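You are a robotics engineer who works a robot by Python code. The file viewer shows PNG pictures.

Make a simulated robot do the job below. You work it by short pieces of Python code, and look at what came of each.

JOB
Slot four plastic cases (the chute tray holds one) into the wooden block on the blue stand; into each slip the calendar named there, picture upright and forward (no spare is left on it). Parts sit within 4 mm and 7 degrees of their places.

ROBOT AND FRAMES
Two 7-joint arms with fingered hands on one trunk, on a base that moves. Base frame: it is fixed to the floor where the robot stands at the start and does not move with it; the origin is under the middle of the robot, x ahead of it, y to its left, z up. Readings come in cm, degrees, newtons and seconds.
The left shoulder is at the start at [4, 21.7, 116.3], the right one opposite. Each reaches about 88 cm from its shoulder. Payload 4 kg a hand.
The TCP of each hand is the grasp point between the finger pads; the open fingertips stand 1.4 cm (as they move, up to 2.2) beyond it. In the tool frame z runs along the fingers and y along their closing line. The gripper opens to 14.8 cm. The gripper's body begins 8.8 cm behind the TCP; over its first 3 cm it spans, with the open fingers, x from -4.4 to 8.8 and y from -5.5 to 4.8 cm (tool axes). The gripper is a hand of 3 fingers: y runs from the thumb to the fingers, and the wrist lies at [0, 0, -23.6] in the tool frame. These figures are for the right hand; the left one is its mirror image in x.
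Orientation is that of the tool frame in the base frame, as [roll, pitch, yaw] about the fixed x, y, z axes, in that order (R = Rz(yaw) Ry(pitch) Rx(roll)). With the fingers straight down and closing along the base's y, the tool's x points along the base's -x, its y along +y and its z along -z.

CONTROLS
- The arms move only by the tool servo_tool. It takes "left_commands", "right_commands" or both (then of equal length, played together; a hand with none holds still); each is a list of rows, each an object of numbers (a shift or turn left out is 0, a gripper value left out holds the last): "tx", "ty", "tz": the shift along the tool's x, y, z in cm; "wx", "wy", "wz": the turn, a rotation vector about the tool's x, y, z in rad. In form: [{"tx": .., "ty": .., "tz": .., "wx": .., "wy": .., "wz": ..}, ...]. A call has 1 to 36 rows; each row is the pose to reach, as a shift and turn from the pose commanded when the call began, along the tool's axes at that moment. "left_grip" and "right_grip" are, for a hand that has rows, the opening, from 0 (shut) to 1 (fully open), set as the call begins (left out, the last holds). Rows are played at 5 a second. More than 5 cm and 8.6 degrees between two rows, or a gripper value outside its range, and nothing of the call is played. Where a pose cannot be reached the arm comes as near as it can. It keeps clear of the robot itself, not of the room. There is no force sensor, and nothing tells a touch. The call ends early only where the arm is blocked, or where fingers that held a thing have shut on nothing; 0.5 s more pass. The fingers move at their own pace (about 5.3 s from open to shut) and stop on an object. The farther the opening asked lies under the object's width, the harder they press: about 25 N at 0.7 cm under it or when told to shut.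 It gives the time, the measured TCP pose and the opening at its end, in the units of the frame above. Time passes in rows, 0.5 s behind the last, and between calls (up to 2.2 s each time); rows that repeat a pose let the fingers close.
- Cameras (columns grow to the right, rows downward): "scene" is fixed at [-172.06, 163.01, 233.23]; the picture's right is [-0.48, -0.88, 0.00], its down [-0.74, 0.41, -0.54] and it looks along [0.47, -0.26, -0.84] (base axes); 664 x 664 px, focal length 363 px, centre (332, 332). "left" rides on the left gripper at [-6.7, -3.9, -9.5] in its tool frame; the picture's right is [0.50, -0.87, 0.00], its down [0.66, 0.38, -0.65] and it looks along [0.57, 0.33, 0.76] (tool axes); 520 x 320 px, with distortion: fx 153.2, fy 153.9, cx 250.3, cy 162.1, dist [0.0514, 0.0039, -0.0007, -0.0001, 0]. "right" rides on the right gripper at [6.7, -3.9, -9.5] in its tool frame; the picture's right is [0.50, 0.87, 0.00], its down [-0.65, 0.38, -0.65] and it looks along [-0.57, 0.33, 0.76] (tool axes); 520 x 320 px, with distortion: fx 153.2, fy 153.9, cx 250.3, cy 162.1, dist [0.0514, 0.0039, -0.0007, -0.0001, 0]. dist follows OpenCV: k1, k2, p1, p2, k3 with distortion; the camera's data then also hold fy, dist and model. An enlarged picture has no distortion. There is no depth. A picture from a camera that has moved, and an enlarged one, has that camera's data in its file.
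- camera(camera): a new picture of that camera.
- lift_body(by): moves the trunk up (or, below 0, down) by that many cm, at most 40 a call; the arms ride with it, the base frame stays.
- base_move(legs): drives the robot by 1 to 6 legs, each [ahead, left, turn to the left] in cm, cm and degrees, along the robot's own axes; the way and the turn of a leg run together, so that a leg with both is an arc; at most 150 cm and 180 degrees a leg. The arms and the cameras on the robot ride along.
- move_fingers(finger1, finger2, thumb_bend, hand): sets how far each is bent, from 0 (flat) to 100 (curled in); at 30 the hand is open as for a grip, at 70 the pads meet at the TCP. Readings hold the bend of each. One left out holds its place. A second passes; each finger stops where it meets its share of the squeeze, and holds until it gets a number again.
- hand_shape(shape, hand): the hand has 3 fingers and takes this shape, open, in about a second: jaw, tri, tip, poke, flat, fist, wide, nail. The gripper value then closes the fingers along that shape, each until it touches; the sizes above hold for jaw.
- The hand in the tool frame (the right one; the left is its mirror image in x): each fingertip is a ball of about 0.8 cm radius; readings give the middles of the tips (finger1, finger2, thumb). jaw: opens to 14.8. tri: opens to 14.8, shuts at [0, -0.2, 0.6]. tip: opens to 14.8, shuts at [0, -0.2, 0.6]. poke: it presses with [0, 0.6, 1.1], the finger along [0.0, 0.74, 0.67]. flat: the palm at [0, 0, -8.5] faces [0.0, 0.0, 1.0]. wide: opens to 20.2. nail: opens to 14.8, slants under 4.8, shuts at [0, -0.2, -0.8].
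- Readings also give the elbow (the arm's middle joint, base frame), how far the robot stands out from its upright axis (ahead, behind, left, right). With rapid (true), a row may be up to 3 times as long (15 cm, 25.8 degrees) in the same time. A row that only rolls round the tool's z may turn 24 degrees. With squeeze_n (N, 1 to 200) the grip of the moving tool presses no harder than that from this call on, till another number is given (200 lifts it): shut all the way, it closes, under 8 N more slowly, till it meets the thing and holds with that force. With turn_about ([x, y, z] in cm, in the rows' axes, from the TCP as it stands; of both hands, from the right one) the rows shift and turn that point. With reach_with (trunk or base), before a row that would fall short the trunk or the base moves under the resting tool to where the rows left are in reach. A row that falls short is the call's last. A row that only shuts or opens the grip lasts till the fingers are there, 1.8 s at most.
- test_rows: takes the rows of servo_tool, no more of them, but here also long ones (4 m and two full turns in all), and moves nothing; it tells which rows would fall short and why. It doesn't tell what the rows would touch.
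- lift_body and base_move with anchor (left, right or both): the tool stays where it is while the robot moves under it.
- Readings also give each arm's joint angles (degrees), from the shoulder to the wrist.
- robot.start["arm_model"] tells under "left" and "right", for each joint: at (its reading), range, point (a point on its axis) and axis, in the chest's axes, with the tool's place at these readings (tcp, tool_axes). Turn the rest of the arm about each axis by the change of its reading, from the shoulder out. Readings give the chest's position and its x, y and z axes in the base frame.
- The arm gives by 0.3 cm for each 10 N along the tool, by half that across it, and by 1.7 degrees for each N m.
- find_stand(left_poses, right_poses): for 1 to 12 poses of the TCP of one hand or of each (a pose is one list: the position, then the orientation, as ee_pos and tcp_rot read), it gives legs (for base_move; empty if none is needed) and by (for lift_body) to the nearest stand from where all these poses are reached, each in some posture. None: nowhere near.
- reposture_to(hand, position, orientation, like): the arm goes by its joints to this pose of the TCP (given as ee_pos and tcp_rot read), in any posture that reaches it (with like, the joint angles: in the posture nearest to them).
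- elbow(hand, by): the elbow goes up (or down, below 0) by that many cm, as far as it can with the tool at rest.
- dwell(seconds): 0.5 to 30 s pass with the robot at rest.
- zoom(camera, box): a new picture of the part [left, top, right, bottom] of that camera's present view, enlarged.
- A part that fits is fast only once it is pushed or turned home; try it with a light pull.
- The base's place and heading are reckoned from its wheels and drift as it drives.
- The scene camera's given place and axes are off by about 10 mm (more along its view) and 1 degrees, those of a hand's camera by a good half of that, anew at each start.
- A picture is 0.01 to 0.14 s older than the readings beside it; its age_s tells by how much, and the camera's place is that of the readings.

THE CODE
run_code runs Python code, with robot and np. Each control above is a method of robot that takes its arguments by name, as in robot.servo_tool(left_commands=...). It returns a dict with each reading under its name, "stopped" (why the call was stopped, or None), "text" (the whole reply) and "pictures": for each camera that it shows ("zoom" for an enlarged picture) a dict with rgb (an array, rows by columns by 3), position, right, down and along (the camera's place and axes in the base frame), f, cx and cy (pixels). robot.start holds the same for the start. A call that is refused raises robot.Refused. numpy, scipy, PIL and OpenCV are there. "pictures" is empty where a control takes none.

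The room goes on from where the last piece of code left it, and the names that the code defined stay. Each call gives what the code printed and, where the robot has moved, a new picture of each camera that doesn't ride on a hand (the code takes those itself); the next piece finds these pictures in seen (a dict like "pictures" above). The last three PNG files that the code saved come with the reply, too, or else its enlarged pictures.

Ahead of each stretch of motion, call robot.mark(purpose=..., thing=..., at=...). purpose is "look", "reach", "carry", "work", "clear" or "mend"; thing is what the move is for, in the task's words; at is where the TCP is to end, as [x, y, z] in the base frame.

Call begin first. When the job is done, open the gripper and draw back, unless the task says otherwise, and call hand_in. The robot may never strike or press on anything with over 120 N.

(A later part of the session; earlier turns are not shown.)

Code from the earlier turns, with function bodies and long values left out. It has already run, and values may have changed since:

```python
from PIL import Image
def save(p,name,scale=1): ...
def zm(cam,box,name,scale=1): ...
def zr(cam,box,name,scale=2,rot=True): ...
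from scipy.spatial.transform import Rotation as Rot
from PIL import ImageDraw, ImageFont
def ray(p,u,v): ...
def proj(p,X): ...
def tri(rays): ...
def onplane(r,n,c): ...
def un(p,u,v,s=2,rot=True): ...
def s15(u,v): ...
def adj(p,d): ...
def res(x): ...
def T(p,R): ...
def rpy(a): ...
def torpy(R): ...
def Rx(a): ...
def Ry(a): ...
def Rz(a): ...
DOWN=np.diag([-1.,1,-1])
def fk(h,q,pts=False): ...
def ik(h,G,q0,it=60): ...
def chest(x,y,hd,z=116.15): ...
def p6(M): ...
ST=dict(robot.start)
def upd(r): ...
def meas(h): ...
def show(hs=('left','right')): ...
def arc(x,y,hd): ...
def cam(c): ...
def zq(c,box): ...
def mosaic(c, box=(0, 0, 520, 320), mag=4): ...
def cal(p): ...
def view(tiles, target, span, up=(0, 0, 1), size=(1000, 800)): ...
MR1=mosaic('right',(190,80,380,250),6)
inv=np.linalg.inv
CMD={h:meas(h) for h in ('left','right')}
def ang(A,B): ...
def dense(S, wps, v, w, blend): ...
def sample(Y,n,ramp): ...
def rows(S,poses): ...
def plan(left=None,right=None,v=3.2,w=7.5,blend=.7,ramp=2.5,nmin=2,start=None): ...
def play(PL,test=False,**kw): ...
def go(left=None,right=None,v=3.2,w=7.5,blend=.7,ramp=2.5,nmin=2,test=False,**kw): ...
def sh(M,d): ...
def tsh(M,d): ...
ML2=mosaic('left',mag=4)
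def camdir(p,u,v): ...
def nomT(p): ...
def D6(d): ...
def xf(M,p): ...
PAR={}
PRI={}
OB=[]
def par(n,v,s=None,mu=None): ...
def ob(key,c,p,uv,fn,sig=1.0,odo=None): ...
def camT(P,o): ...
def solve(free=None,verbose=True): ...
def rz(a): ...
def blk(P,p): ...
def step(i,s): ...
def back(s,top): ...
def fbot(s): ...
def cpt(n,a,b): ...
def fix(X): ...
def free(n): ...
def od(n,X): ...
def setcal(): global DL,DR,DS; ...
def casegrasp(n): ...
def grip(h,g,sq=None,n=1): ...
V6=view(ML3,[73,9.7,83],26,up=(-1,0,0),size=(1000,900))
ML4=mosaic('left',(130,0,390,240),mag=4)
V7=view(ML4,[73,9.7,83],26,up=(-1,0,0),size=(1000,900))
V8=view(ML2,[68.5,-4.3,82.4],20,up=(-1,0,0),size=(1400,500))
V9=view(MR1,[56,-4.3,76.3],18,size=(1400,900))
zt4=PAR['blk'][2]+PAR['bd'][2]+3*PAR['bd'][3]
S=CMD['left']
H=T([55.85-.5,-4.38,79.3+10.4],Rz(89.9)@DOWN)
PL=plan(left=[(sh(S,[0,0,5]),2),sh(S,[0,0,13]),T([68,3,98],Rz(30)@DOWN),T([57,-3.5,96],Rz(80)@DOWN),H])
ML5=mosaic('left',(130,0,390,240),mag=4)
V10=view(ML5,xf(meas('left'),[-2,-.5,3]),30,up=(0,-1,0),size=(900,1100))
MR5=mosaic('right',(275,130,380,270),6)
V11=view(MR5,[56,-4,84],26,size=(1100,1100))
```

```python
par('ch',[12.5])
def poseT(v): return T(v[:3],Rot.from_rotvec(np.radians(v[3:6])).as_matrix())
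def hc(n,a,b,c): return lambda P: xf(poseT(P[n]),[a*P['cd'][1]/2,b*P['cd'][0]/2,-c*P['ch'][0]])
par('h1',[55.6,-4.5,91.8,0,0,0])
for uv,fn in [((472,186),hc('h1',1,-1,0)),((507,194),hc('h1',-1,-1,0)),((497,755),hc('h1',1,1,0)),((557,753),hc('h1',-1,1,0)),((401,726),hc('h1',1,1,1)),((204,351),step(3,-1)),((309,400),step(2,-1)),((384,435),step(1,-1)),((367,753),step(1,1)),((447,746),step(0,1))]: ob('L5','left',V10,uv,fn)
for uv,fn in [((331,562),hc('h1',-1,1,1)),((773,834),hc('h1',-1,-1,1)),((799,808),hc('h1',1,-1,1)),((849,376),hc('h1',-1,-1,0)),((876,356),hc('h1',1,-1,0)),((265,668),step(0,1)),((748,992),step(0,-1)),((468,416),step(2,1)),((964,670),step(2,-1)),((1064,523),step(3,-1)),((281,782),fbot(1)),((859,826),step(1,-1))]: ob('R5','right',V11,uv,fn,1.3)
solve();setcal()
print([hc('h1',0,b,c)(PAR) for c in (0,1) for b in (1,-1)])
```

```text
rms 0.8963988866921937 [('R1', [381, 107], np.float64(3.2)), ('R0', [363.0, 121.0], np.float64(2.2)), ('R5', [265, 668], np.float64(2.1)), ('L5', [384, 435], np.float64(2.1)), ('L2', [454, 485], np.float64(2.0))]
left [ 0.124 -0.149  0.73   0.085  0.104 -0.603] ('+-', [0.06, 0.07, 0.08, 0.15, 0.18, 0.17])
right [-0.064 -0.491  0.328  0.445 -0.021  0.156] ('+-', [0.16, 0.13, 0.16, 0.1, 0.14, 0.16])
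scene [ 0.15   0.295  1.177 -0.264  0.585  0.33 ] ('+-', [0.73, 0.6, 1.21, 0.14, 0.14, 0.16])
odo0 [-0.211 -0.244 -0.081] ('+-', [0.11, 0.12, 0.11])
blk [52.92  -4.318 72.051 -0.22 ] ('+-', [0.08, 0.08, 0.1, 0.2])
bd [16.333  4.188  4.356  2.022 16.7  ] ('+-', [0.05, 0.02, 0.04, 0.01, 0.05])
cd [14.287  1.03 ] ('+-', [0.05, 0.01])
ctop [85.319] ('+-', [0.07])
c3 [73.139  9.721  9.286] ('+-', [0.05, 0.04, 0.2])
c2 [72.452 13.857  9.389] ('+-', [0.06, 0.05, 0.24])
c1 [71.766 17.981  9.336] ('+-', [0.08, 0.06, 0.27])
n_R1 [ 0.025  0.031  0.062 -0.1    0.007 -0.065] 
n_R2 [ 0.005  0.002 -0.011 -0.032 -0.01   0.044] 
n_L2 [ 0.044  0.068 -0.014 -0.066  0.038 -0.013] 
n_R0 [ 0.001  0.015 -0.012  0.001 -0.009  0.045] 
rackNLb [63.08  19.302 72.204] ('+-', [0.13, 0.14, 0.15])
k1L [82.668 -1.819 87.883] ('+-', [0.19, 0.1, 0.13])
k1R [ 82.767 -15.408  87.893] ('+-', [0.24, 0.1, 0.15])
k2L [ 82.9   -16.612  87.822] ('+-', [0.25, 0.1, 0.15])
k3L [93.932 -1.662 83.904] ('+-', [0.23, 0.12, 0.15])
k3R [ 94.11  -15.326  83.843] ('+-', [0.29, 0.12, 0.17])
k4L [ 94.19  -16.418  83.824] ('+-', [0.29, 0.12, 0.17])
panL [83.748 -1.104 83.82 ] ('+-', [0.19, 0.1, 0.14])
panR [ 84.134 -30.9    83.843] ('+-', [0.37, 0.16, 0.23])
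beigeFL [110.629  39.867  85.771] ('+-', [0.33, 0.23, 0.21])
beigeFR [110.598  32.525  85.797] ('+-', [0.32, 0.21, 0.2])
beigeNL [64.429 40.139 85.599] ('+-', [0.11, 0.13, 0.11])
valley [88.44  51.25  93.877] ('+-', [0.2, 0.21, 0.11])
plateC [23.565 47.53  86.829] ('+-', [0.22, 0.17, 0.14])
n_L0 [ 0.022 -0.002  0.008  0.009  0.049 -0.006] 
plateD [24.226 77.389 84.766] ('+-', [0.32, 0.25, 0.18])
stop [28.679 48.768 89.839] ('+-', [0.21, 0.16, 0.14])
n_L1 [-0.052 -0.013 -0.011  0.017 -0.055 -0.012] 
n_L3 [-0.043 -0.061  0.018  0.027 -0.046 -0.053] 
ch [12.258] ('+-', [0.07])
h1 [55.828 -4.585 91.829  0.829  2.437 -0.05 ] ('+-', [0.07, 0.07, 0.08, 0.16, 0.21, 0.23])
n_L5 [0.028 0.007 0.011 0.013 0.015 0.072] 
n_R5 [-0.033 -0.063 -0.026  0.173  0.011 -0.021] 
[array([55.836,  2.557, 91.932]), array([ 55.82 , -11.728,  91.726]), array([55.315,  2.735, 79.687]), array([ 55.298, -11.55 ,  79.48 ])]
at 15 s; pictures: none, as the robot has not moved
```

```python
def slotT(i,zb):
    p=blk(PAR,[2.8+i*PAR['bd'][1],0,0]);return T([p[0],p[1],zb+PAR['ch'][0]],Rz(PAR['blk'][3]))
K=inv(poseT(PAR['h1']))@CMD['left']
go(left=[(slotT(0,77.6)@K,1.0),(slotT(0,73.0)@K,.8)],ramp=1.5); show(['left'])
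ML6=mosaic('left',(130,0,390,240),mag=4)
V12=view(ML6,xf(meas('left'),[-2,-.5,3]),30,up=(0,-1,0),size=(900,1100));save(V12,'a.png')
MR6=mosaic('right',(275,130,380,270),6)
V13=view(MR6,[56,-4,81],26,size=(1100,1000));save(V13,'b.png')
print(proj(V13,xf(slotT(0,73.0),[[-.52,7.14,0],[-.52,-7.14,0],[.52,-7.14,0]])))
```

```text
left rows 10 err [ 0.026 -0.296  0.122] [ 0.225 -0.063  0.189]
t 17.6 stopped None base [11.54, 11.56, -25.2] chest [12.18, 11.19, 116.24]
left [55.36, -4.45, 83.23] [-177.5, -0.6, -90.1] w 1.11 bend [71.0, 71.0, 65.0] tips [[-0.59, 0.52, 0.57], [0.53, 0.55, 0.38], [0.01, -1.58, 0.59]] q [72.3, 19.7, -83.5, 102.9, -147.3, 115.4, 68.2] elb [59.08, 23.64, 105.79]
[[310.174 232.83 ]
 [810.644 501.795]
 [840.463 475.395]]
at 18 s; pictures: scene, a.png, b.png
```

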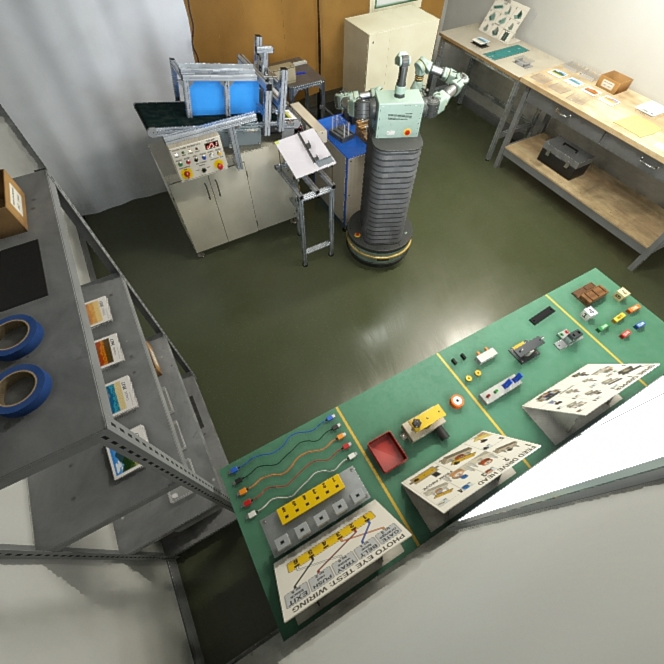

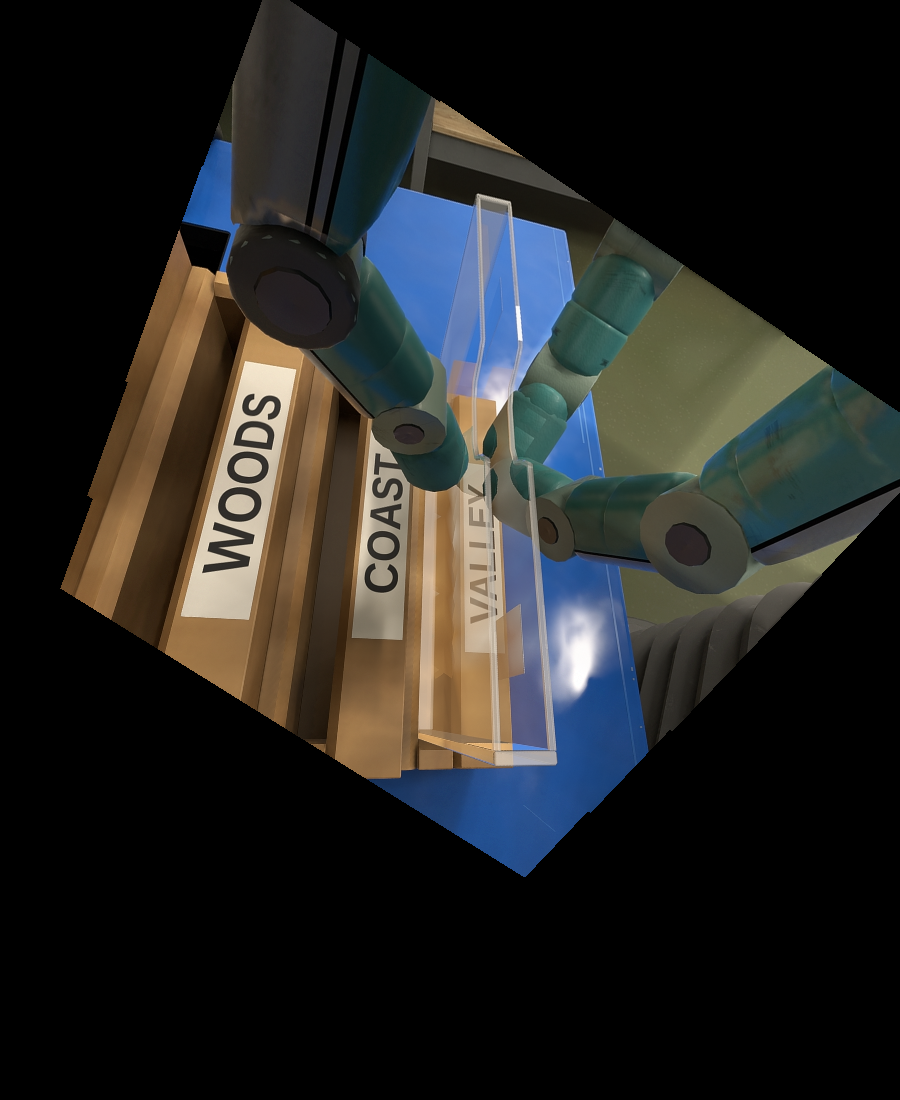

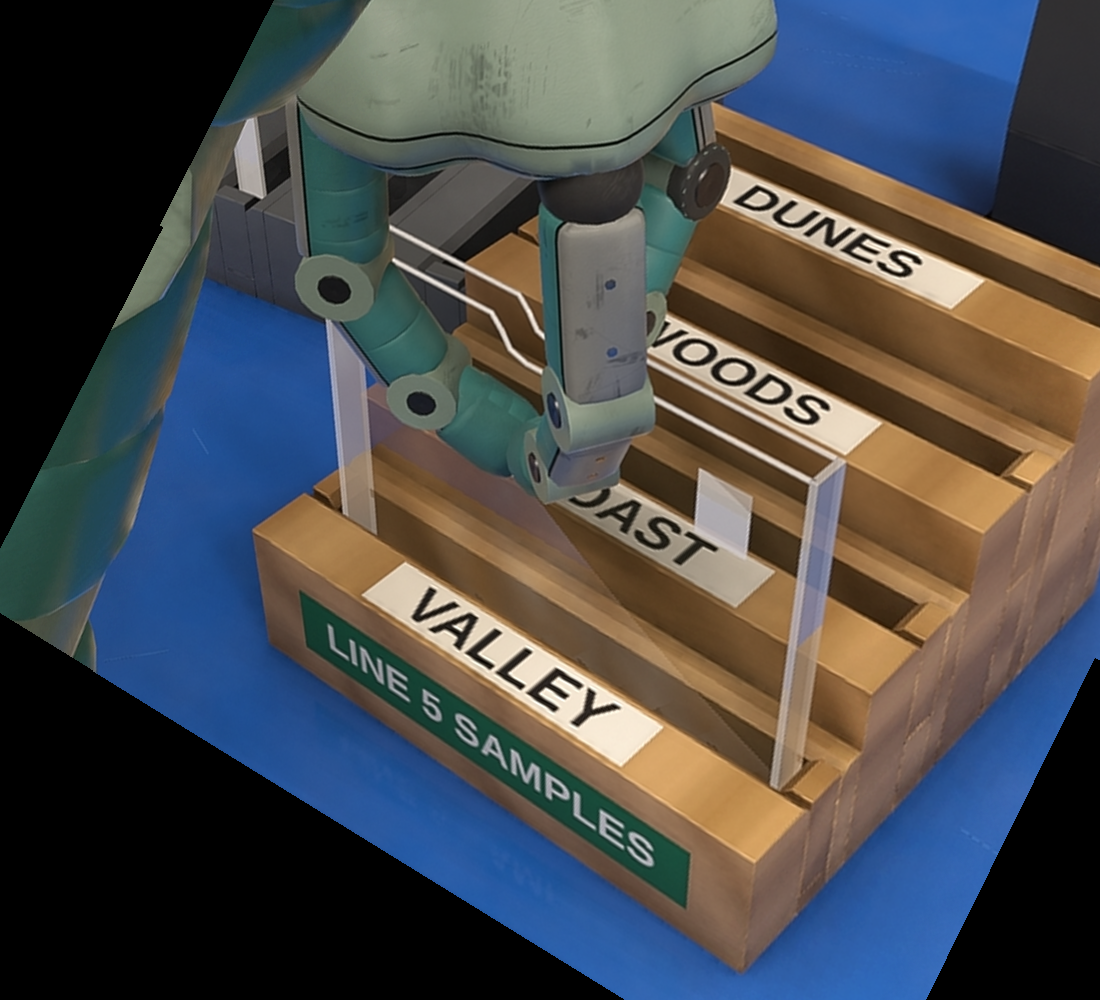

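```python
robot.mark(purpose='clear',thing='first plastic case',at=[55.4,-4.4,83.2])
grip('left',0.29)
MR7=mosaic('right',(275,130,380,270),6)
V14=view(MR7,[56,-4,81],26,size=(1100,1000));save(V14,'b.png')
for V in (V13,V14): print(proj(V,xf(slotT(0,73.0),[[-.52,7.14,0],[-.52,-7.14,0],[.52,-7.14,0]])),proj(V,[step(0,-1)(PAR),step(0,1)(PAR),step(2,-1)(PAR)]))
show(['right'])
```

```text
grip err [ 0.056 -0.266  0.082] [ 0.125 -0.062  0.189]
t 19.0 stopped None base [11.54, 11.56, -25.2] chest [12.18, 11.2, 116.24]
left [55.39, -4.42, 83.19] [-177.5, -0.7, -90.1] w 4.09 bend [59.0, 59.0, 59.0] tips [[-2.49, 1.5, 0.56], [2.53, 1.52, 0.64], [0.0, -2.95, 0.54]] q [72.3, 19.7, -83.5, 103.0, -147.3, 115.4, 68.2] elb [59.08, 23.64, 105.79]
[[310.174 232.83 ]
 [810.644 501.795]
 [840.463 475.395]] [[751.841 870.954]
 [248.913 536.841]
 [980.249 539.937]]
[[310.16  232.83 ]
 [810.663 501.868]
 [840.481 475.459]] [[751.846 870.969]
 [248.915 536.808]
 [980.248 539.938]]
t 19.0 stopped None base [11.54, 11.56, -25.2] chest [12.18, 11.2, 116.24]
right [38.74, -24.9, 101.56] [179.9, -0.1, 154.9] w 14.8 bend [30.0, 30.0, 30.0] tips [[7.05, 4.12, 0.58], [-7.11, 4.05, 0.53], [-0.04, -8.19, 0.54]] q [91.8, 47.8, -73.2, 123.6, -126.9, 131.6, 119.3] elb [19.54, -43.88, 118.1]
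at 19 s; pictures: scene, b.png
```

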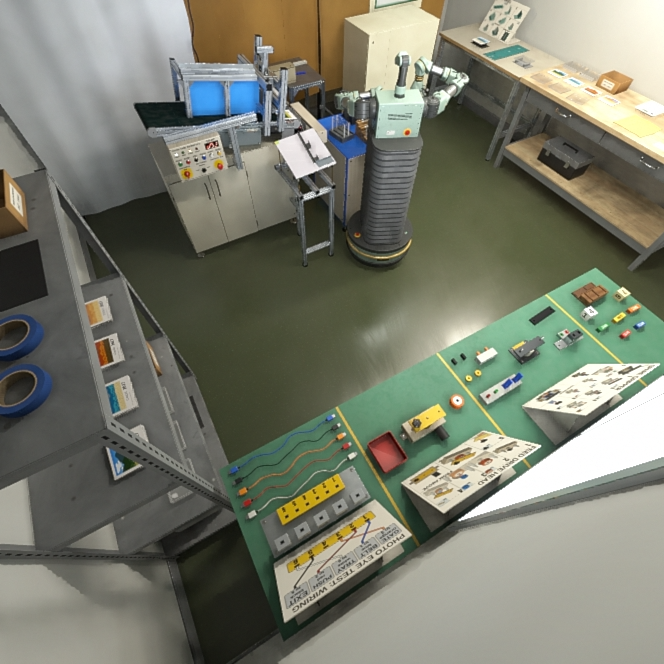

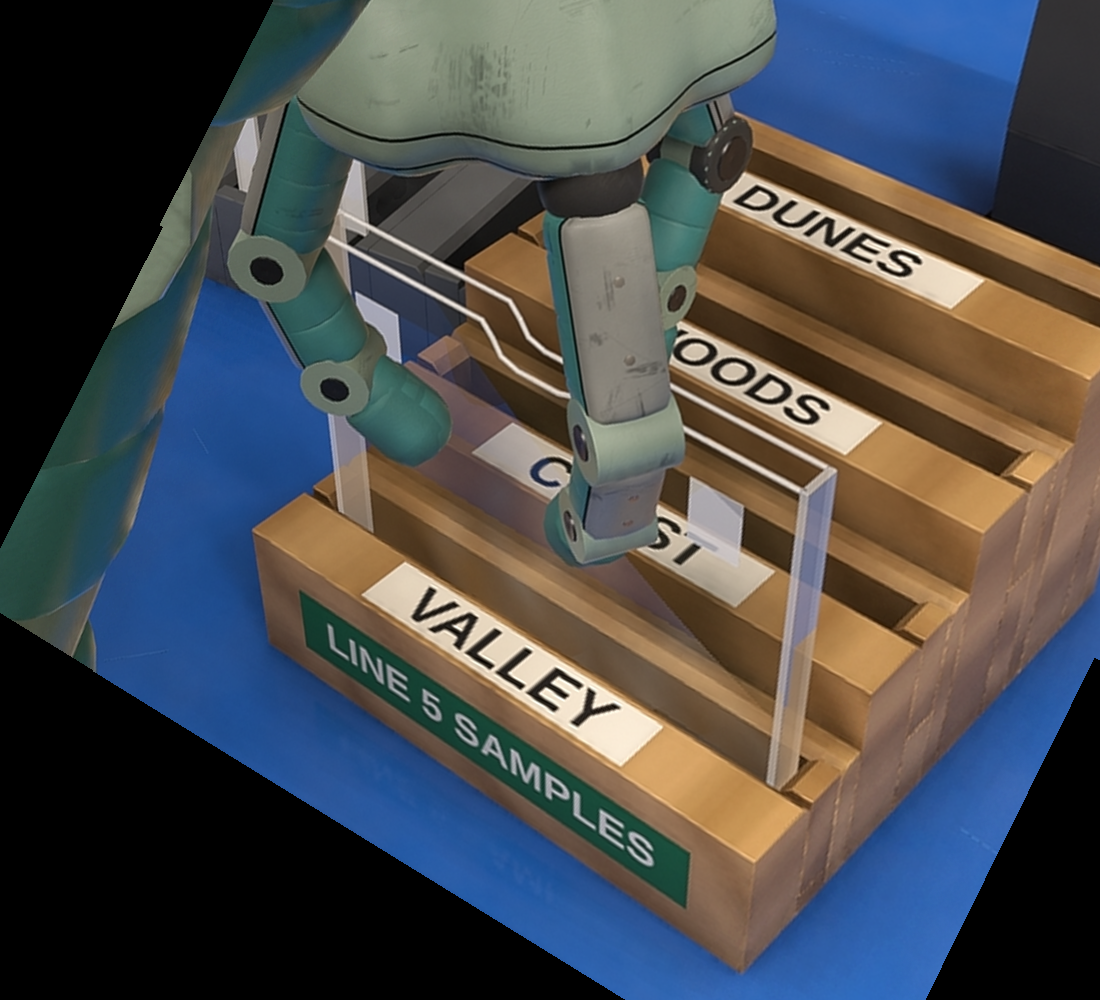

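```python
def casegrasp(n): c=PAR[n]; return sh(tsh(T([c[0],c[1],85.3-2.1],Rz(9.6)@DOWN),[0,.52,0]),[.2,.15,-.2])
G=casegrasp('c2');S=CMD['left']
robot.mark(purpose='reach',thing='second plastic case in the grey rack',at=G[:3,3].tolist())
go(left=[(sh(S,[0,0,6]),2.5),T([64,4,91.5],Rz(50)@DOWN),sh(G,[0,0,7.5]),(G,1.7)]); show(['left'])
ML8=mosaic('left',(130,0,390,240),mag=4)
V15=view(ML8,xf(meas('left'),[-2,-.5,3]),30,up=(-1,0,0),size=(900,900))
def over(V,pts,name,lines=None):
    im=Image.fromarray(V['rgb']);d=ImageDraw.Draw(im)
    for u,v in proj(V,np.array(pts)): d.ellipse([u-4,v-4,u+4,v+4],outline=(255,0,0))
    for a,b in (lines or []): d.line([tuple(x) for x in proj(V,np.array([a,b]))],fill=(255,255,0))
    im.save(name)
over(V15,[cpt('c2',a,b)(PAR) for a in (1,-1) for b in (1,-1)],'a.png')
print('case in tool',xf(inv(meas('left')),[cpt('c2',a,0)(PAR) for a in (-1,1)]))
```

```text
left rows 21 err [-0.145 -0.039  0.2  ] [-0.099 -0.017 -0.   ]
t 23.7 stopped None base [11.54, 11.56, -25.2] chest [12.18, 11.23, 116.2]
left [72.42, 14.48, 83.2] [-179.9, 0.0, -170.4] w 4.14 bend [59.0, 59.0, 59.0] tips [[-2.49, 1.5, 0.56], [2.53, 1.52, 0.64], [0.0, -2.95, 0.54]] q [83.4, 45.2, -96.6, 88.8, -122.8, 93.6, -38.9] elb [59.42, 38.94, 112.81]
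case in tool [[ 7.216 -0.597 -2.118]
 [-7.071 -0.65  -2.118]]
at 24 s; pictures: scene, a.png
```

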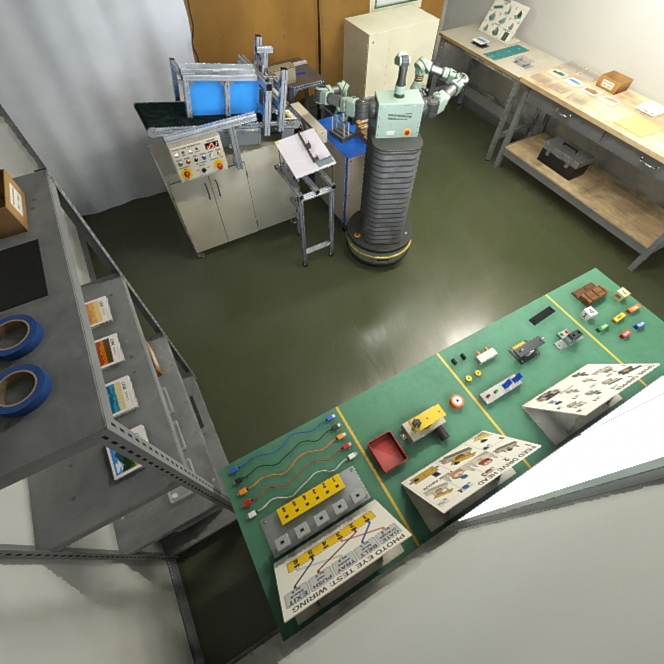

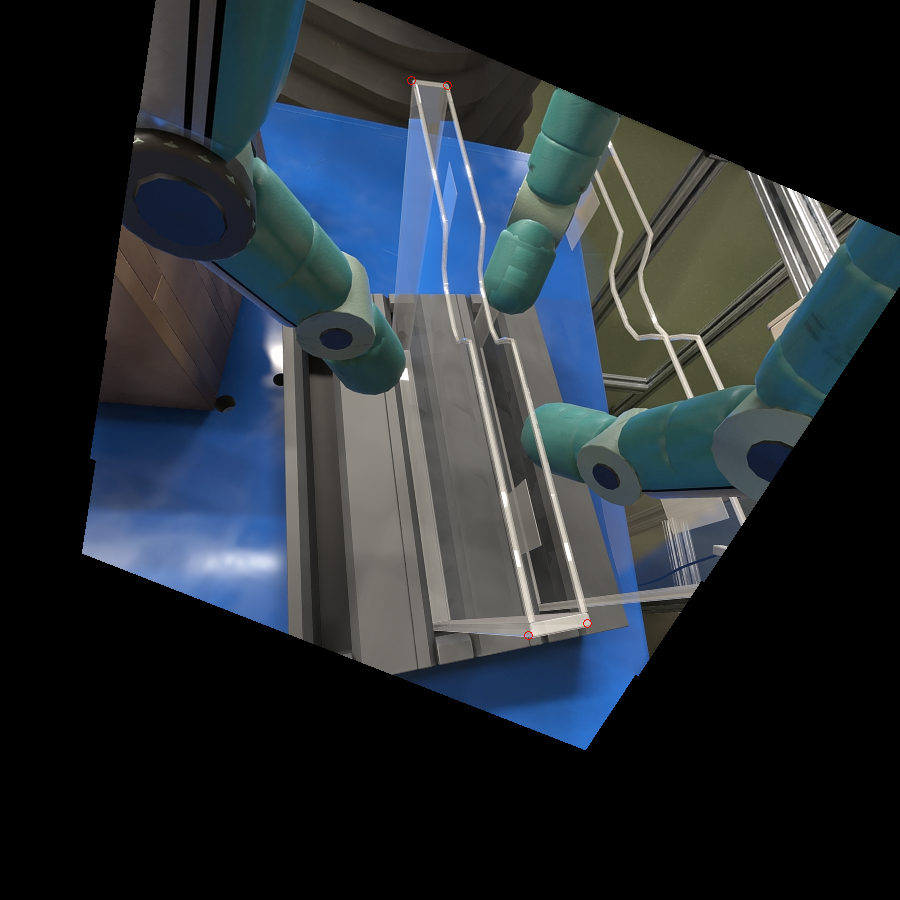

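```python
grip('left',0.0,15)
assert 0.7<ST['left_grip_width']<1.4
S=CMD['left']
xs=slotT(1,0)[0,3]
H=T([xs-.35,-4.2,81.3+10.2],Rz(89.7)@DOWN)
robot.mark(purpose='carry',thing='second plastic case into the COAST slot of the wooden block',at=[xs-.4,-4.3,85.2])
go(left=[(sh(S,[0,0,5]),2),sh(S,[0,0,13.5]),T([68,6,98.5],Rz(35)@DOWN),T([xs,-3.8,98],Rz(87)@DOWN),(H,2.4)]); show(['left'])
def hoverviews(i,nm):
    global VL,VR
    M=meas('left')
    ML=mosaic('left',(130,0,390,240),mag=4)
    VL=view(ML,xf(M,[-2.5,-1.5,2]),20,up=(0,-1,0),size=(900,900));save(VL,'a.png')
    MR=mosaic('right',(275,130,380,290),6)
    VR=view(MR,[55.7+4.2*i-1,-4,83+2*i],26,size=(1100,1100));save(VR,'b.png')
    for V in (VL,VR): print([(j,s,proj(V,step(j,s)(PAR))[0].round().tolist()) for j in range(4) for s in (1,-1)])
hoverviews(1,'h2')
```

```text
grip err [-0.155 -0.049  0.18 ] [-0.197 -0.033 -0.   ]
t 25.9 stopped None base [11.54, 11.56, -25.2] chest [12.19, 11.22, 116.2]
left [72.41, 14.47, 83.18] [-179.8, 0.0, -170.4] w 1.25 bend [70.0, 71.0, 66.0] tips [[-0.67, 0.56, 0.32], [0.51, 0.58, 0.42], [0.0, -1.55, 0.62]] q [83.3, 45.2, -96.6, 88.8, -122.8, 93.5, -38.8] elb [59.4, 39.3, 112.83]
left rows 21 err [-0.498 -0.3    0.11 ] [ 0.198 -0.301 -0.201]
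t 30.7 stopped None base [11.54, 11.56, -25.2] chest [12.11, 11.24, 116.3]
left [59.06, -4.5, 91.61] [-179.7, 0.2, -90.5] w 1.18 bend [70.0, 71.0, 66.0] tips [[-0.81, 0.53, 0.24], [0.53, 0.47, 0.38], [-0.01, -1.57, 0.57]] q [82.9, 20.4, -81.4, 96.1, -137.2, 119.6, 58.8] elb [60.34, 23.62, 112.5]
[(0, 1, [564.0, 710.0]), (0, -1, [542.0, 362.0]), (1, 1, [478.0, 716.0]), (1, -1, [474.0, 331.0]), (2, 1, [368.0, 723.0]), (2, -1, [389.0, 293.0]), (3, 1, [218.0, 732.0]), (3, -1, [284.0, 246.0])]
[(0, 1, [177.0, 789.0]), (0, -1, [691.0, 1108.0]), (1, 1, [283.0, 650.0]), (1, -1, [799.0, 931.0]), (2, 1, [382.0, 518.0]), (2, -1, [899.0, 765.0]), (3, 1, [476.0, 393.0]), (3, -1, [993.0, 611.0])]
at 31 s; pictures: scene, a.png, b.png
```

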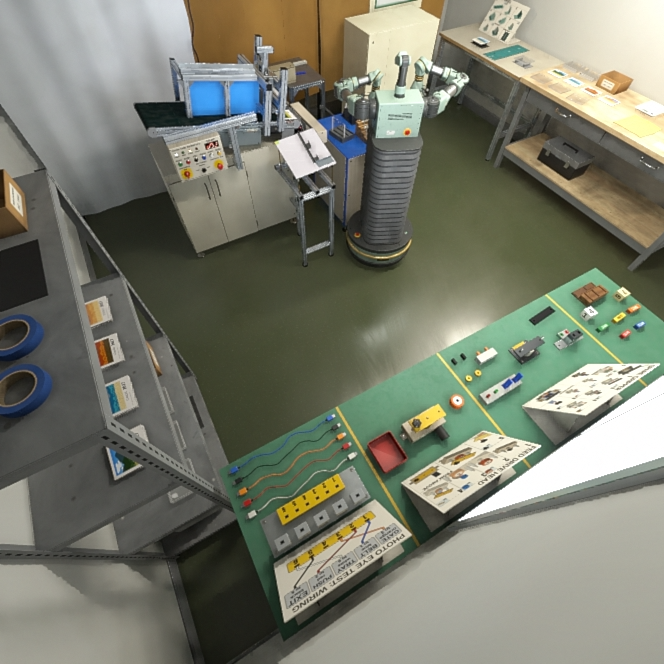

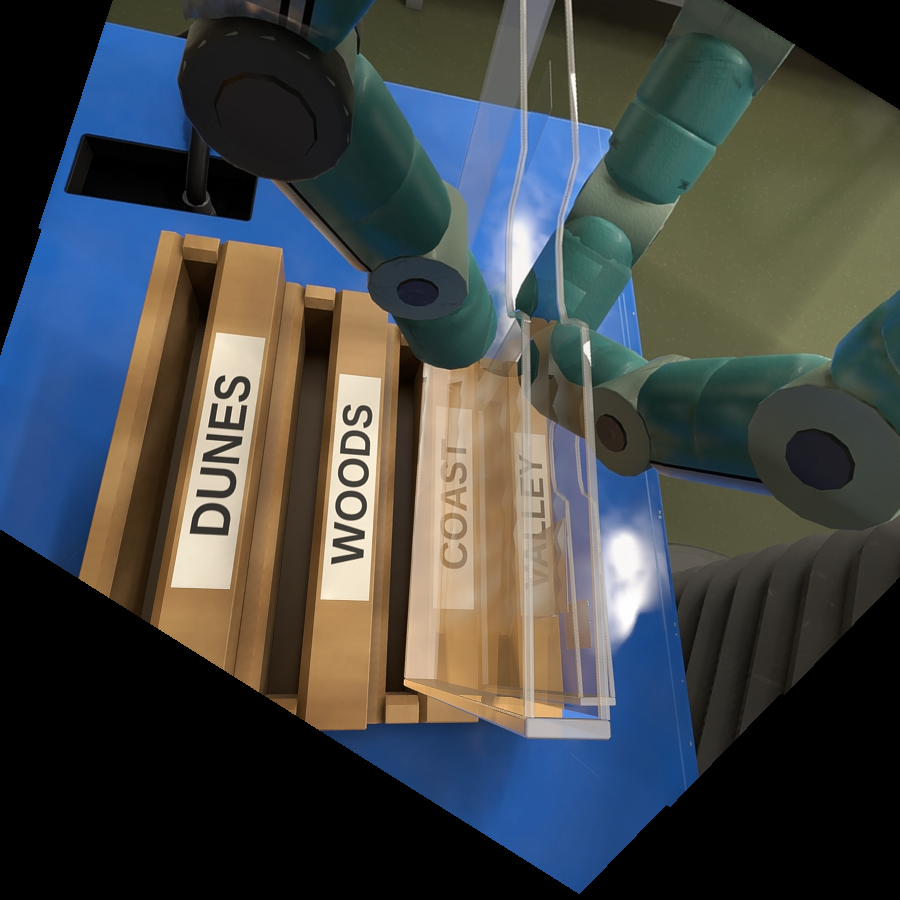

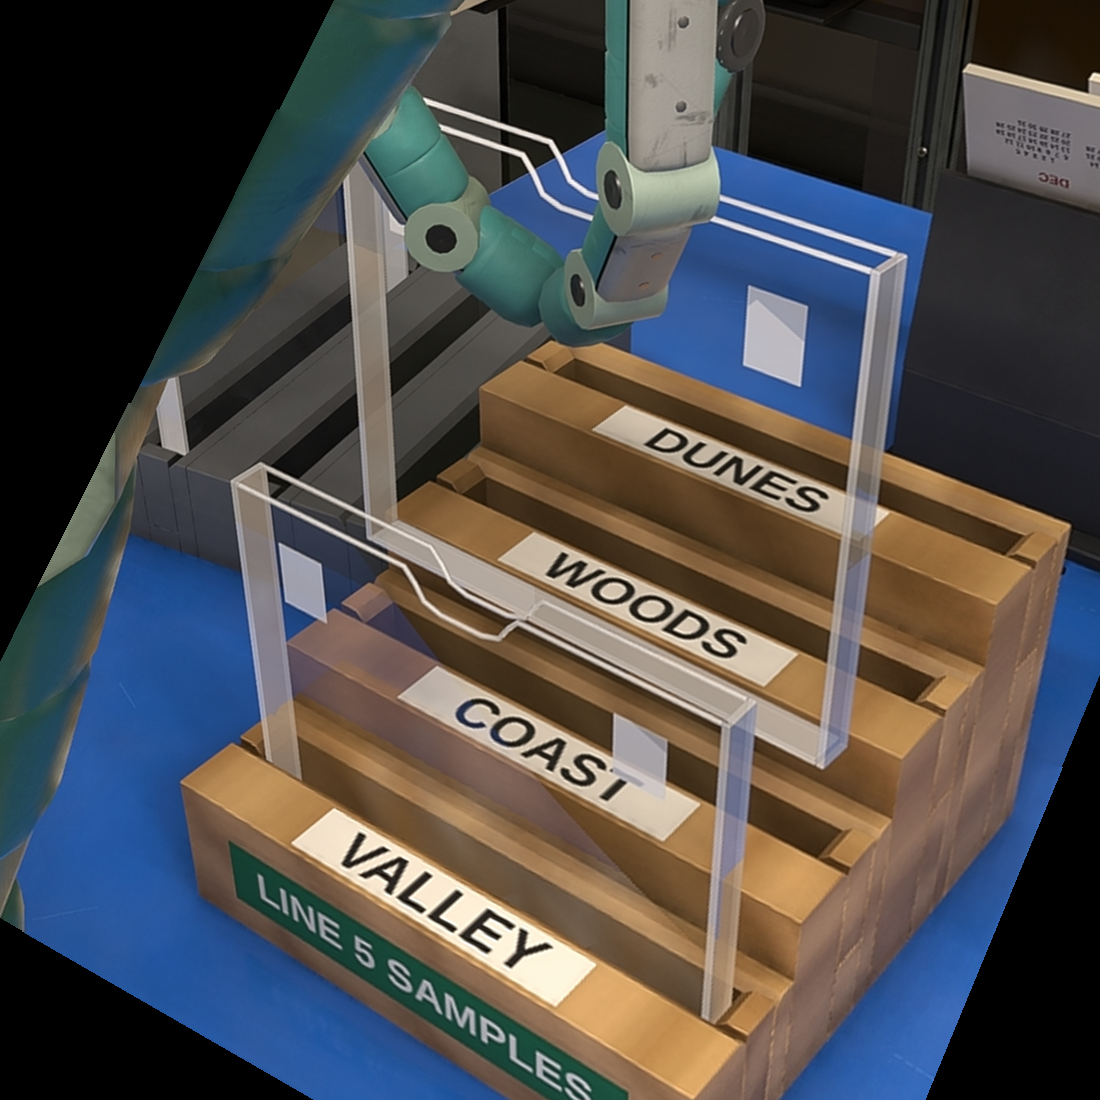

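```python
for k in PRI:
    if k.startswith('n_'): PRI[k]=(np.zeros(6),np.array([.1,.1,.1,.15,.15,.15]))
def ob(key,c,p,uv,fn,sig=1.0,odo=None):
    if c!='scene' and 'n_'+key not in PAR: par('n_'+key,np.zeros(6),[.1,.1,.1,.15,.15,.15])
    d=camdir(p,*uv); e1=np.cross(d,[0,1,0]);e1/=np.linalg.norm(e1);e2=np.cross(d,e1)
    OB.append(dict(key=key,c=c,M=nomT(p),E=np.stack([e1,e2])*p['f']/sig,fn=fn,odo=odo,uv=uv))
par('h2',[59.8,-4.5,93.8,0,0,0]);par('s0',[55.6,-4.3,85.3,0,0,0])
for uv,fn in [((527,738),hc('h2',1,1,0)),((611,739),hc('h2',-1,1,0)),((404,684),hc('h2',1,1,1)),((283,248),step(3,-1)),((162,231),back(-1,1)),((366,729),step(2,1)),((478,722),step(1,1)),((615,705),hc('s0',-1,1,0))]: ob('L9','left',VL,uv,fn,1.3)
for uv,fn in [((367,535),hc('h2',-1,1,1)),((822,770),hc('h2',-1,-1,1)),((846,747),hc('h2',1,-1,1)),((880,274),hc('h2',-1,-1,0)),((907,257),hc('h2',1,-1,0)),((181,781),step(0,1)),((802,923),step(1,-1)),((903,758),step(2,-1)),((996,604),step(3,-1)),((480,388),step(3,1)),((1071,524),back(-1,1)),((200,895),fbot(1)),((231,483),hc('s0',-1,1,0)),((261,463),hc('s0',1,1,0)),((729,727),hc('s0',-1,-1,0)),((757,701),hc('s0',1,-1,0))]: ob('R9','right',VR,uv,fn,1.3)
solve(verbose=False);setcal()
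for k in ['left','right','blk','bd','cd','ch','h2','s0','n_L9','n_R9']: print(k,PAR[k])
print([hc('h2',0,b,c)(PAR) for c in (0,1) for b in (1,-1)],slotT(1,75)[:3,3])
```

```text
left [ 0.122 -0.157  0.742  0.037  0.065 -0.618]
right [-0.022 -0.536  0.335  0.453 -0.033  0.176]
blk [52.932 -4.283 72.055 -0.255]
bd [16.327  4.183  4.35   2.02  16.692]
cd [14.304  1.026]
ch [12.272]
h2 [59.814 -4.405 93.748 -0.962  1.663 -2.54 ]
s0 [55.613 -4.196 85.211 -0.293 -0.446 -0.344]
n_L9 [ 0.048  0.046  0.106 -0.048  0.033 -0.025]
n_R9 [-0.002 -0.067  0.001  0.088  0.006 -0.075]
[array([60.129,  2.739, 93.624]), array([ 59.499, -11.549,  93.873]), array([59.768,  2.541, 81.359]), array([ 59.138, -11.747,  81.608])] [59.915 -4.314 87.272]
at 31 s; pictures: none, as the robot has not moved
```

```python
def refit(V,key):
    # the same picture with the solved camera place
    M=nomT(V)@D6(PAR[V['cam']])
    if V['cam']!='scene' and 'n_'+key in PAR: M=M@D6(PAR['n_'+key])
    c=V['calsrc'];A=np.stack([c['right'],c['down'],c['along']],1);Q=M[:3,:3]@A.T
    W=dict(V);W['position']=M[:3,3]
    for k in ('right','down','along'):W[k]=Q@V[k]
    W['calsrc']=dict(c,position=M[:3,3],right=M[:3,0],down=M[:3,1],along=M[:3,2]);return W
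def cpts(n): return [hc(n,a,b,c)(PAR) for a in (1,-1) for b in (1,-1) for c in (0,1)]
ML=mosaic('left',(130,0,390,240),mag=4)
V=view(ML,xf(meas('left'),[-1.5,-1,1.3]),22,up=(0,-1,0),size=(900,1000))
over(refit(V,'L9'),cpts('h2'),'a.png')
```

```text
at 31 s; pictures: a.png
```

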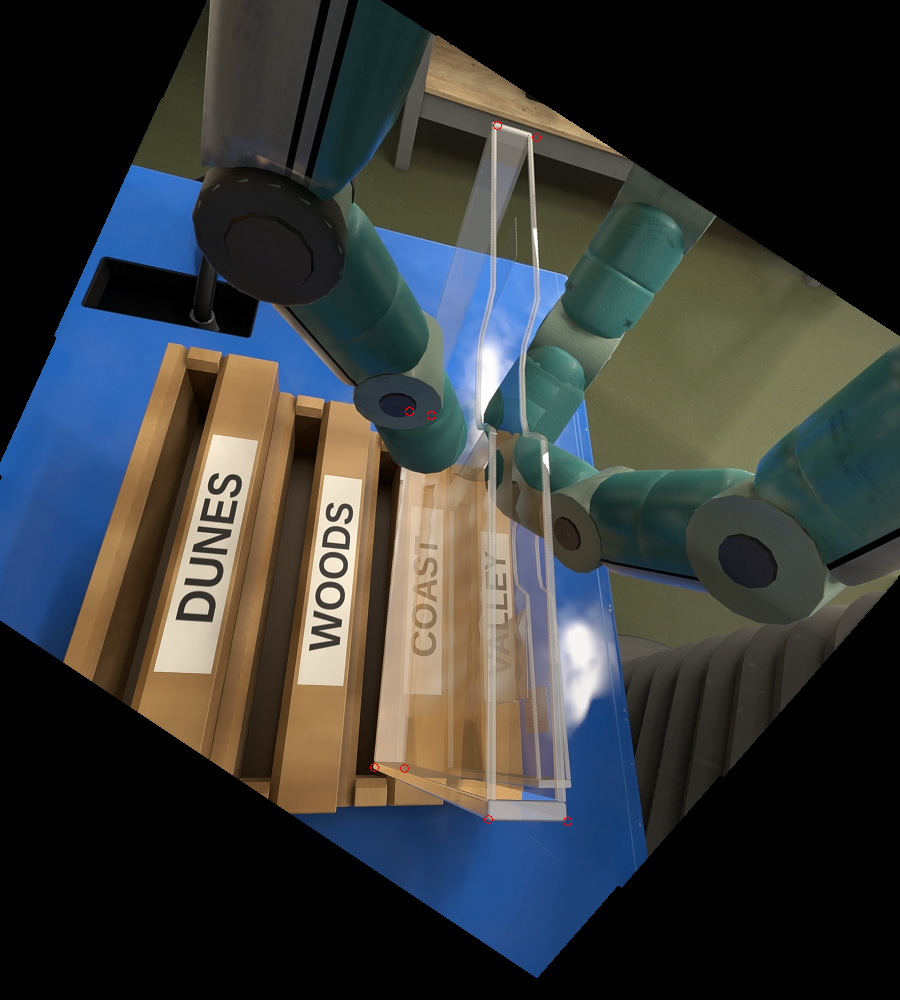

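```python
ob('L9','left',V,(493,123),hc('h2',1,-1,0));ob('L9','left',V,(532,134),hc('h2',-1,-1,0))
solve(verbose=False);setcal();print(PAR['h2'],PAR['blk'],PAR['left'],PAR['right'])
K=inv(poseT(PAR['h2']))@CMD['left']
go(left=[(slotT(1,79.8)@K,.8),(slotT(1,74.95)@K,.8)],ramp=1.5); show(['left'])
def seatview(i):
    global VR
    MR=mosaic('right',(275,130,380,290),6)
    VR=view(MR,[55.7+4.2*i-1,-4,80+2*i],28,size=(1000,900))
    over(VR,list(xf(slotT(i,72.95+2.02*i),[[-.52,7.14,0],[-.52,-7.14,0],[.52,-7.14,0]]))+[step(j,-1)(PAR) for j in range(4)],'b.png')
seatview(1)
```

```text
[59.849 -4.406 93.748 -0.859  1.635 -2.244] [52.939 -4.285 72.06  -0.257] [ 0.107 -0.149  0.754  0.082  0.103 -0.565] [-0.042 -0.493  0.346  0.491 -0.007  0.167]
left rows 10 err [-0.278 -0.074  0.092] [-0.043  0.246  0.004]
t 34.1 stopped None base [11.54, 11.56, -25.2] chest [12.08, 11.22, 116.3]
left [59.41, -4.16, 85.09] [-178.6, 0.8, -88.3] w 1.18 bend [70.0, 71.0, 66.0] tips [[-0.81, 0.53, 0.24], [0.53, 0.47, 0.38], [-0.01, -1.57, 0.57]] q [76.5, 20.3, -83.8, 94.8, -141.7, 114.3, 62.5] elb [59.91, 23.74, 108.28]
at 34 s; pictures: scene, b.png
```

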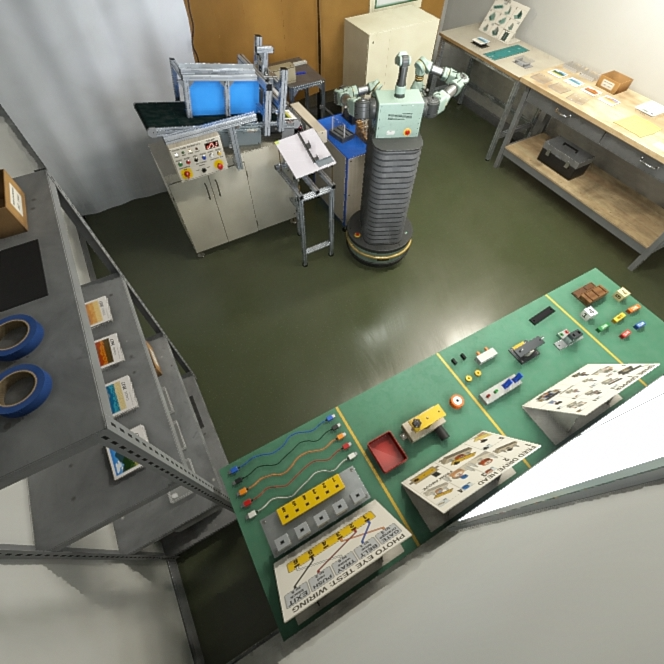

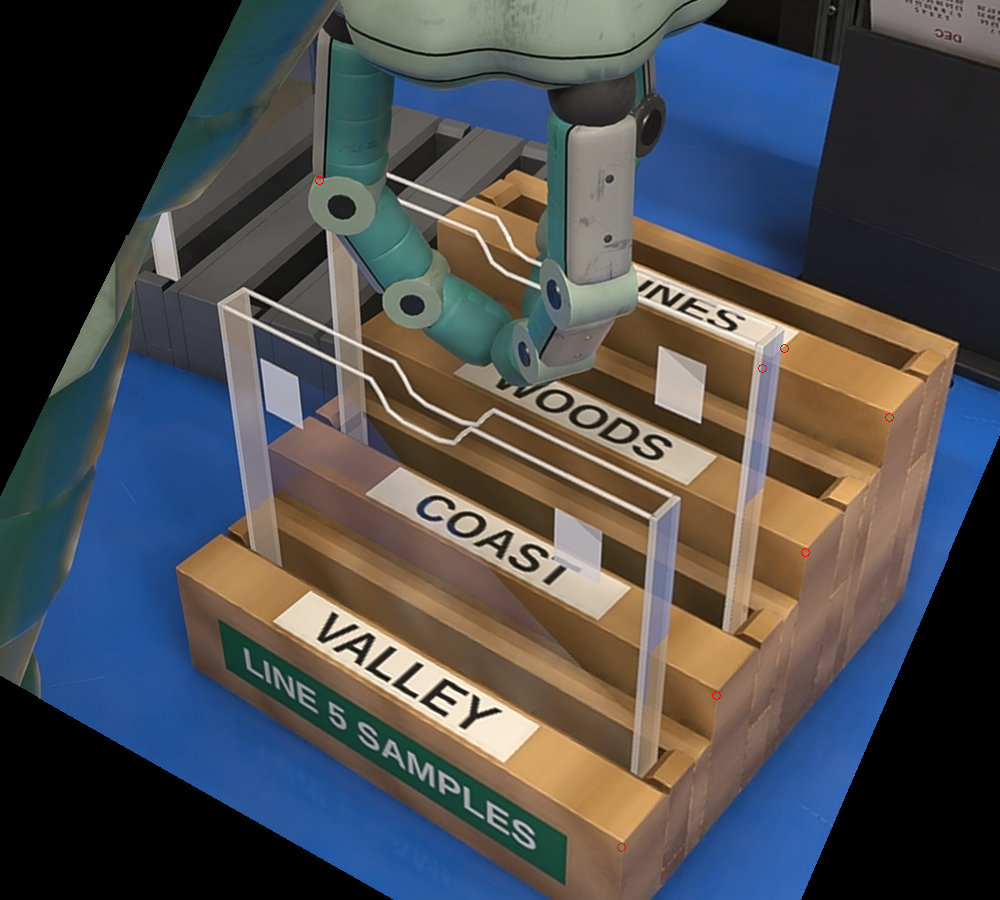

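```python
robot.mark(purpose='clear',thing='second plastic case',at=CMD['left'][:3,3].tolist())
grip('left',0.29)
G=casegrasp('c1');S=CMD['left']
robot.mark(purpose='reach',thing='third plastic case in the grey rack',at=G[:3,3].tolist())
go(left=[(sh(S,[0,0,6]),2.5),T([65.5,6,93],Rz(50)@DOWN),sh(G,[0,0,7.5]),(G,1.7)]); show(['left'])
ML8=mosaic('left',(130,0,390,240),mag=4)
V15=view(ML8,xf(meas('left'),[-1.5,-1,1.3]),24,up=(-1,0,0),size=(800,800))
over(V15,[cpt('c1',a,b)(PAR) for a in (1,-1) for b in (1,-1)],'a.png')
print('case in tool',xf(inv(meas('left')),[cpt('c1',a,0)(PAR) for a in (-1,1)]))
seatview(1)
```

```text
grip err [-0.238 -0.044  0.062] [0.06  0.149 0.003]
t 35.3 stopped None base [11.54, 11.56, -25.2] chest [12.1, 11.24, 116.3]
left [59.45, -4.13, 85.06] [-178.5, 0.9, -88.3] w 4.33 bend [59.0, 59.0, 58.0] tips [[-2.38, 1.46, 0.64], [2.43, 1.42, 0.53], [0.04, -2.97, 0.58]] q [76.6, 20.3, -83.9, 94.8, -141.8, 114.3, 62.5] elb [59.91, 23.74, 108.28]
left rows 21 err [-0.175 -0.093  0.12 ] [-0.296 -0.051  0.2  ]
t 40.0 stopped None base [11.54, 11.56, -25.2] chest [12.18, 11.25, 116.07]
left [71.71, 18.57, 83.12] [-179.7, 0.0, -170.2] w 4.33 bend [59.0, 59.0, 58.0] tips [[-2.44, 1.37, 0.6], [2.49, 1.52, 0.49], [0.06, -2.96, 0.58]] q [83.3, 51.3, -96.5, 93.5, -123.3, 93.5, -40.1] elb [58.26, 42.94, 113.07]
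case in tool [[ 7.182 -0.523 -2.192]
 [-7.111 -0.644 -2.191]]
at 40 s; pictures: scene, a.png, b.png
```

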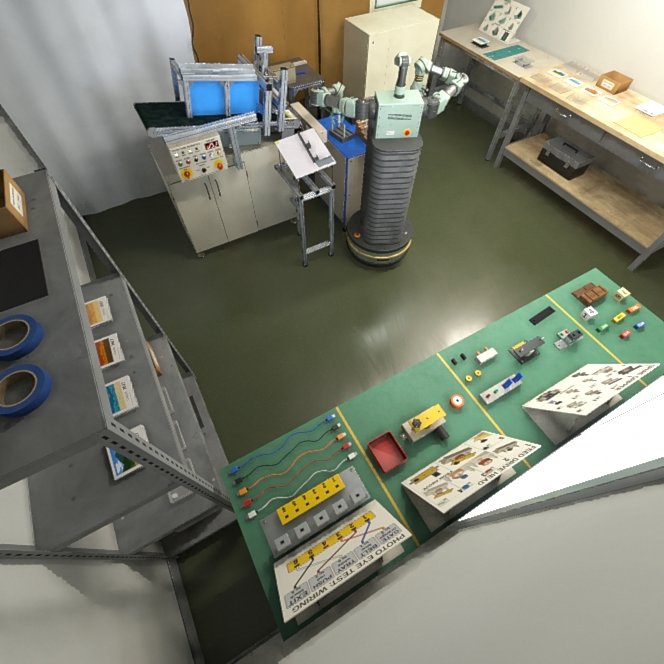

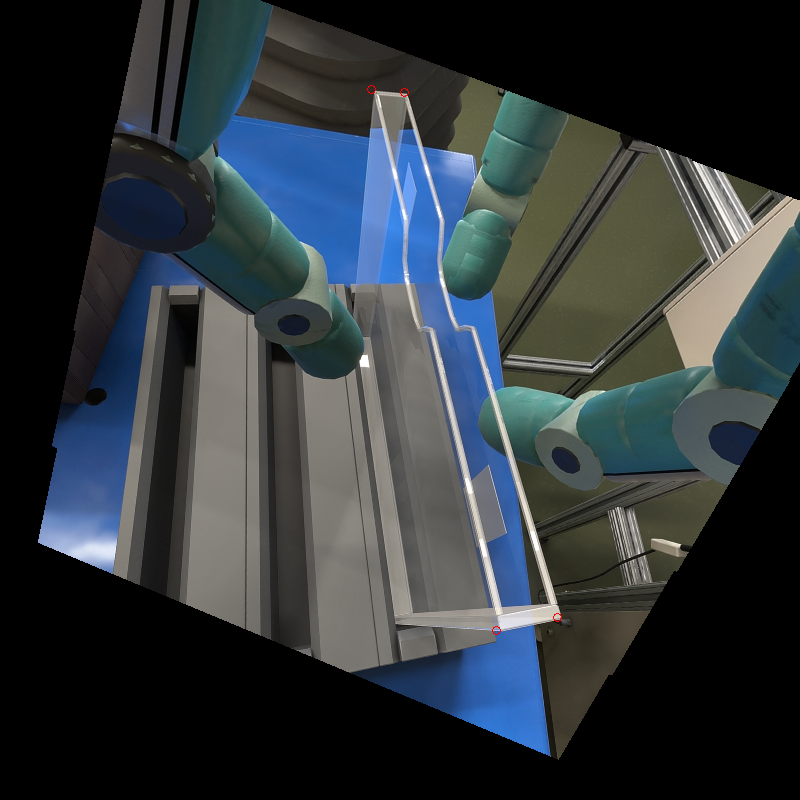

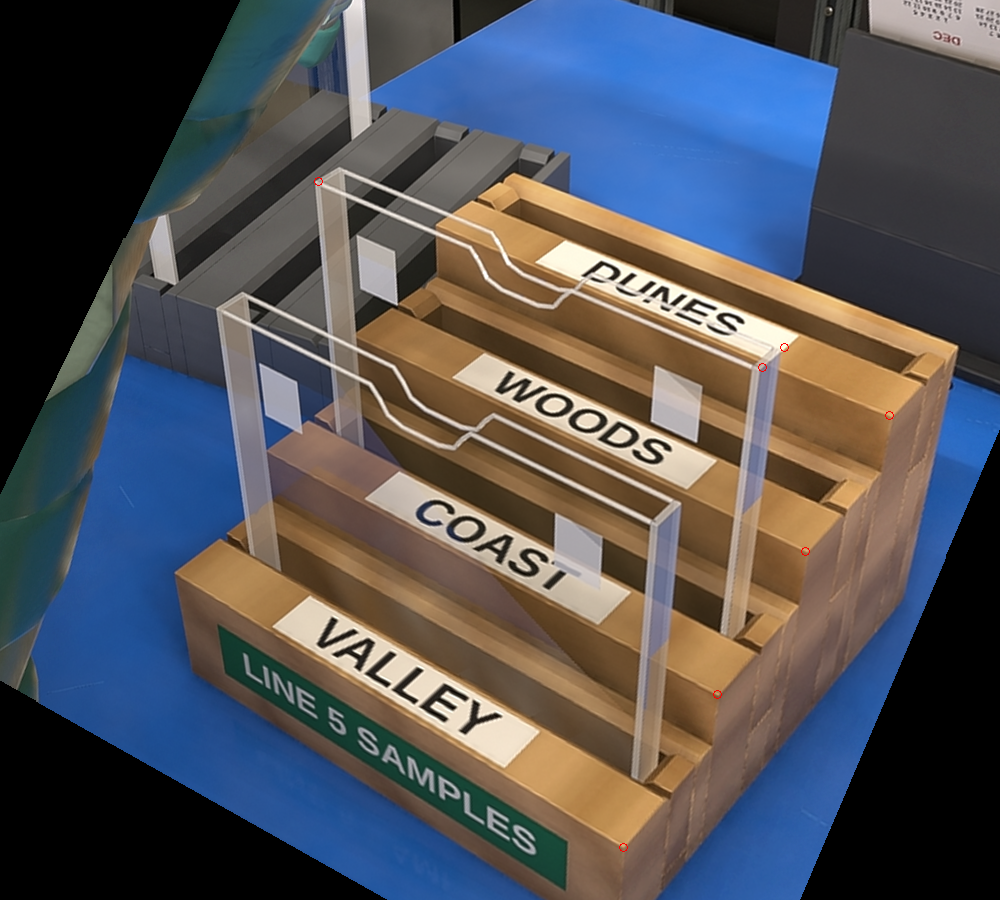

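```python
grip('left',0.0,15)
assert 0.7<ST['left_grip_width']<1.4
S=CMD['left']
xs=slotT(2,0)[0,3]
H=T([xs-.2,-4.2,83.3+10.2],Rz(90.2)@DOWN)
robot.mark(purpose='carry',thing='third plastic case into the WOODS slot of the wooden block',at=[xs-.4,-4.3,87.2])
go(left=[(sh(S,[0,0,5]),2),sh(S,[0,0,10]),T([69,8,99],Rz(45)@DOWN),T([xs+.3,-3.8,100],Rz(88)@DOWN),(H,2.4)]); show(['left'])
def hoverviews(i):
    global VL,VR
    M=meas('left')
    ML=mosaic('left',(130,0,390,240),mag=4)
    VL=view(ML,xf(M,[-1.5,-1,1.3]),22,up=(0,-1,0),size=(900,900));save(VL,'a.png')
    MR=mosaic('right',(275,130,380,290),6)
    VR=view(MR,[55.7+4.2*i-1,-4,83+2*i],27,size=(1100,1100));save(VR,'b.png')
    for V in (VL,VR): print([(j,s,proj(V,step(j,s)(PAR))[0].round().tolist()) for j in range(4) for s in (1,-1)])
hoverviews(2)
```

```text
grip err [-0.165 -0.103  0.11 ] [-0.296 -0.051  0.2  ]
t 43.0 stopped None base [11.54, 11.56, -25.2] chest [12.19, 11.24, 116.07]
left [71.72, 18.56, 83.11] [-179.7, 0.0, -170.2] w 1.15 bend [71.0, 71.0, 66.0] tips [[-0.72, 0.45, 0.39], [0.5, 0.48, 0.38], [-0.01, -1.6, 0.58]] q [83.2, 51.3, -96.5, 93.5, -123.2, 93.5, -40.1] elb [58.26, 42.94, 113.07]
left rows 20 err [-0.225 -0.18   0.16 ] [ 0.4   -0.098  0.1  ]
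t 47.4 stopped None base [11.54, 11.56, -25.2] chest [12.13, 11.19, 116.35]
left [63.68, -4.38, 93.66] [-179.9, 0.4, -89.7] w 1.2 bend [71.0, 71.0, 65.0] tips [[-0.74, 0.44, 0.42], [0.47, 0.44, 0.4], [-0.01, -1.6, 0.58]] q [86.3, 20.4, -82.1, 86.7, -134.6, 119.1, 50.8] elb [60.69, 23.28, 114.68]
[(0, 1, [594.0, 726.0]), (0, -1, [565.0, 436.0]), (1, 1, [534.0, 731.0]), (1, -1, [515.0, 413.0]), (2, 1, [456.0, 737.0]), (2, -1, [456.0, 385.0]), (3, 1, [354.0, 745.0]), (3, -1, [383.0, 351.0])]
[(0, 1, [76.0, 963.0]), (0, -1, [617.0, 1267.0]), (1, 1, [182.0, 814.0]), (1, -1, [717.0, 1077.0]), (2, 1, [280.0, 676.0]), (2, -1, [809.0, 903.0]), (3, 1, [371.0, 547.0]), (3, -1, [894.0, 743.0])]
at 47 s; pictures: scene, a.png, b.png
```

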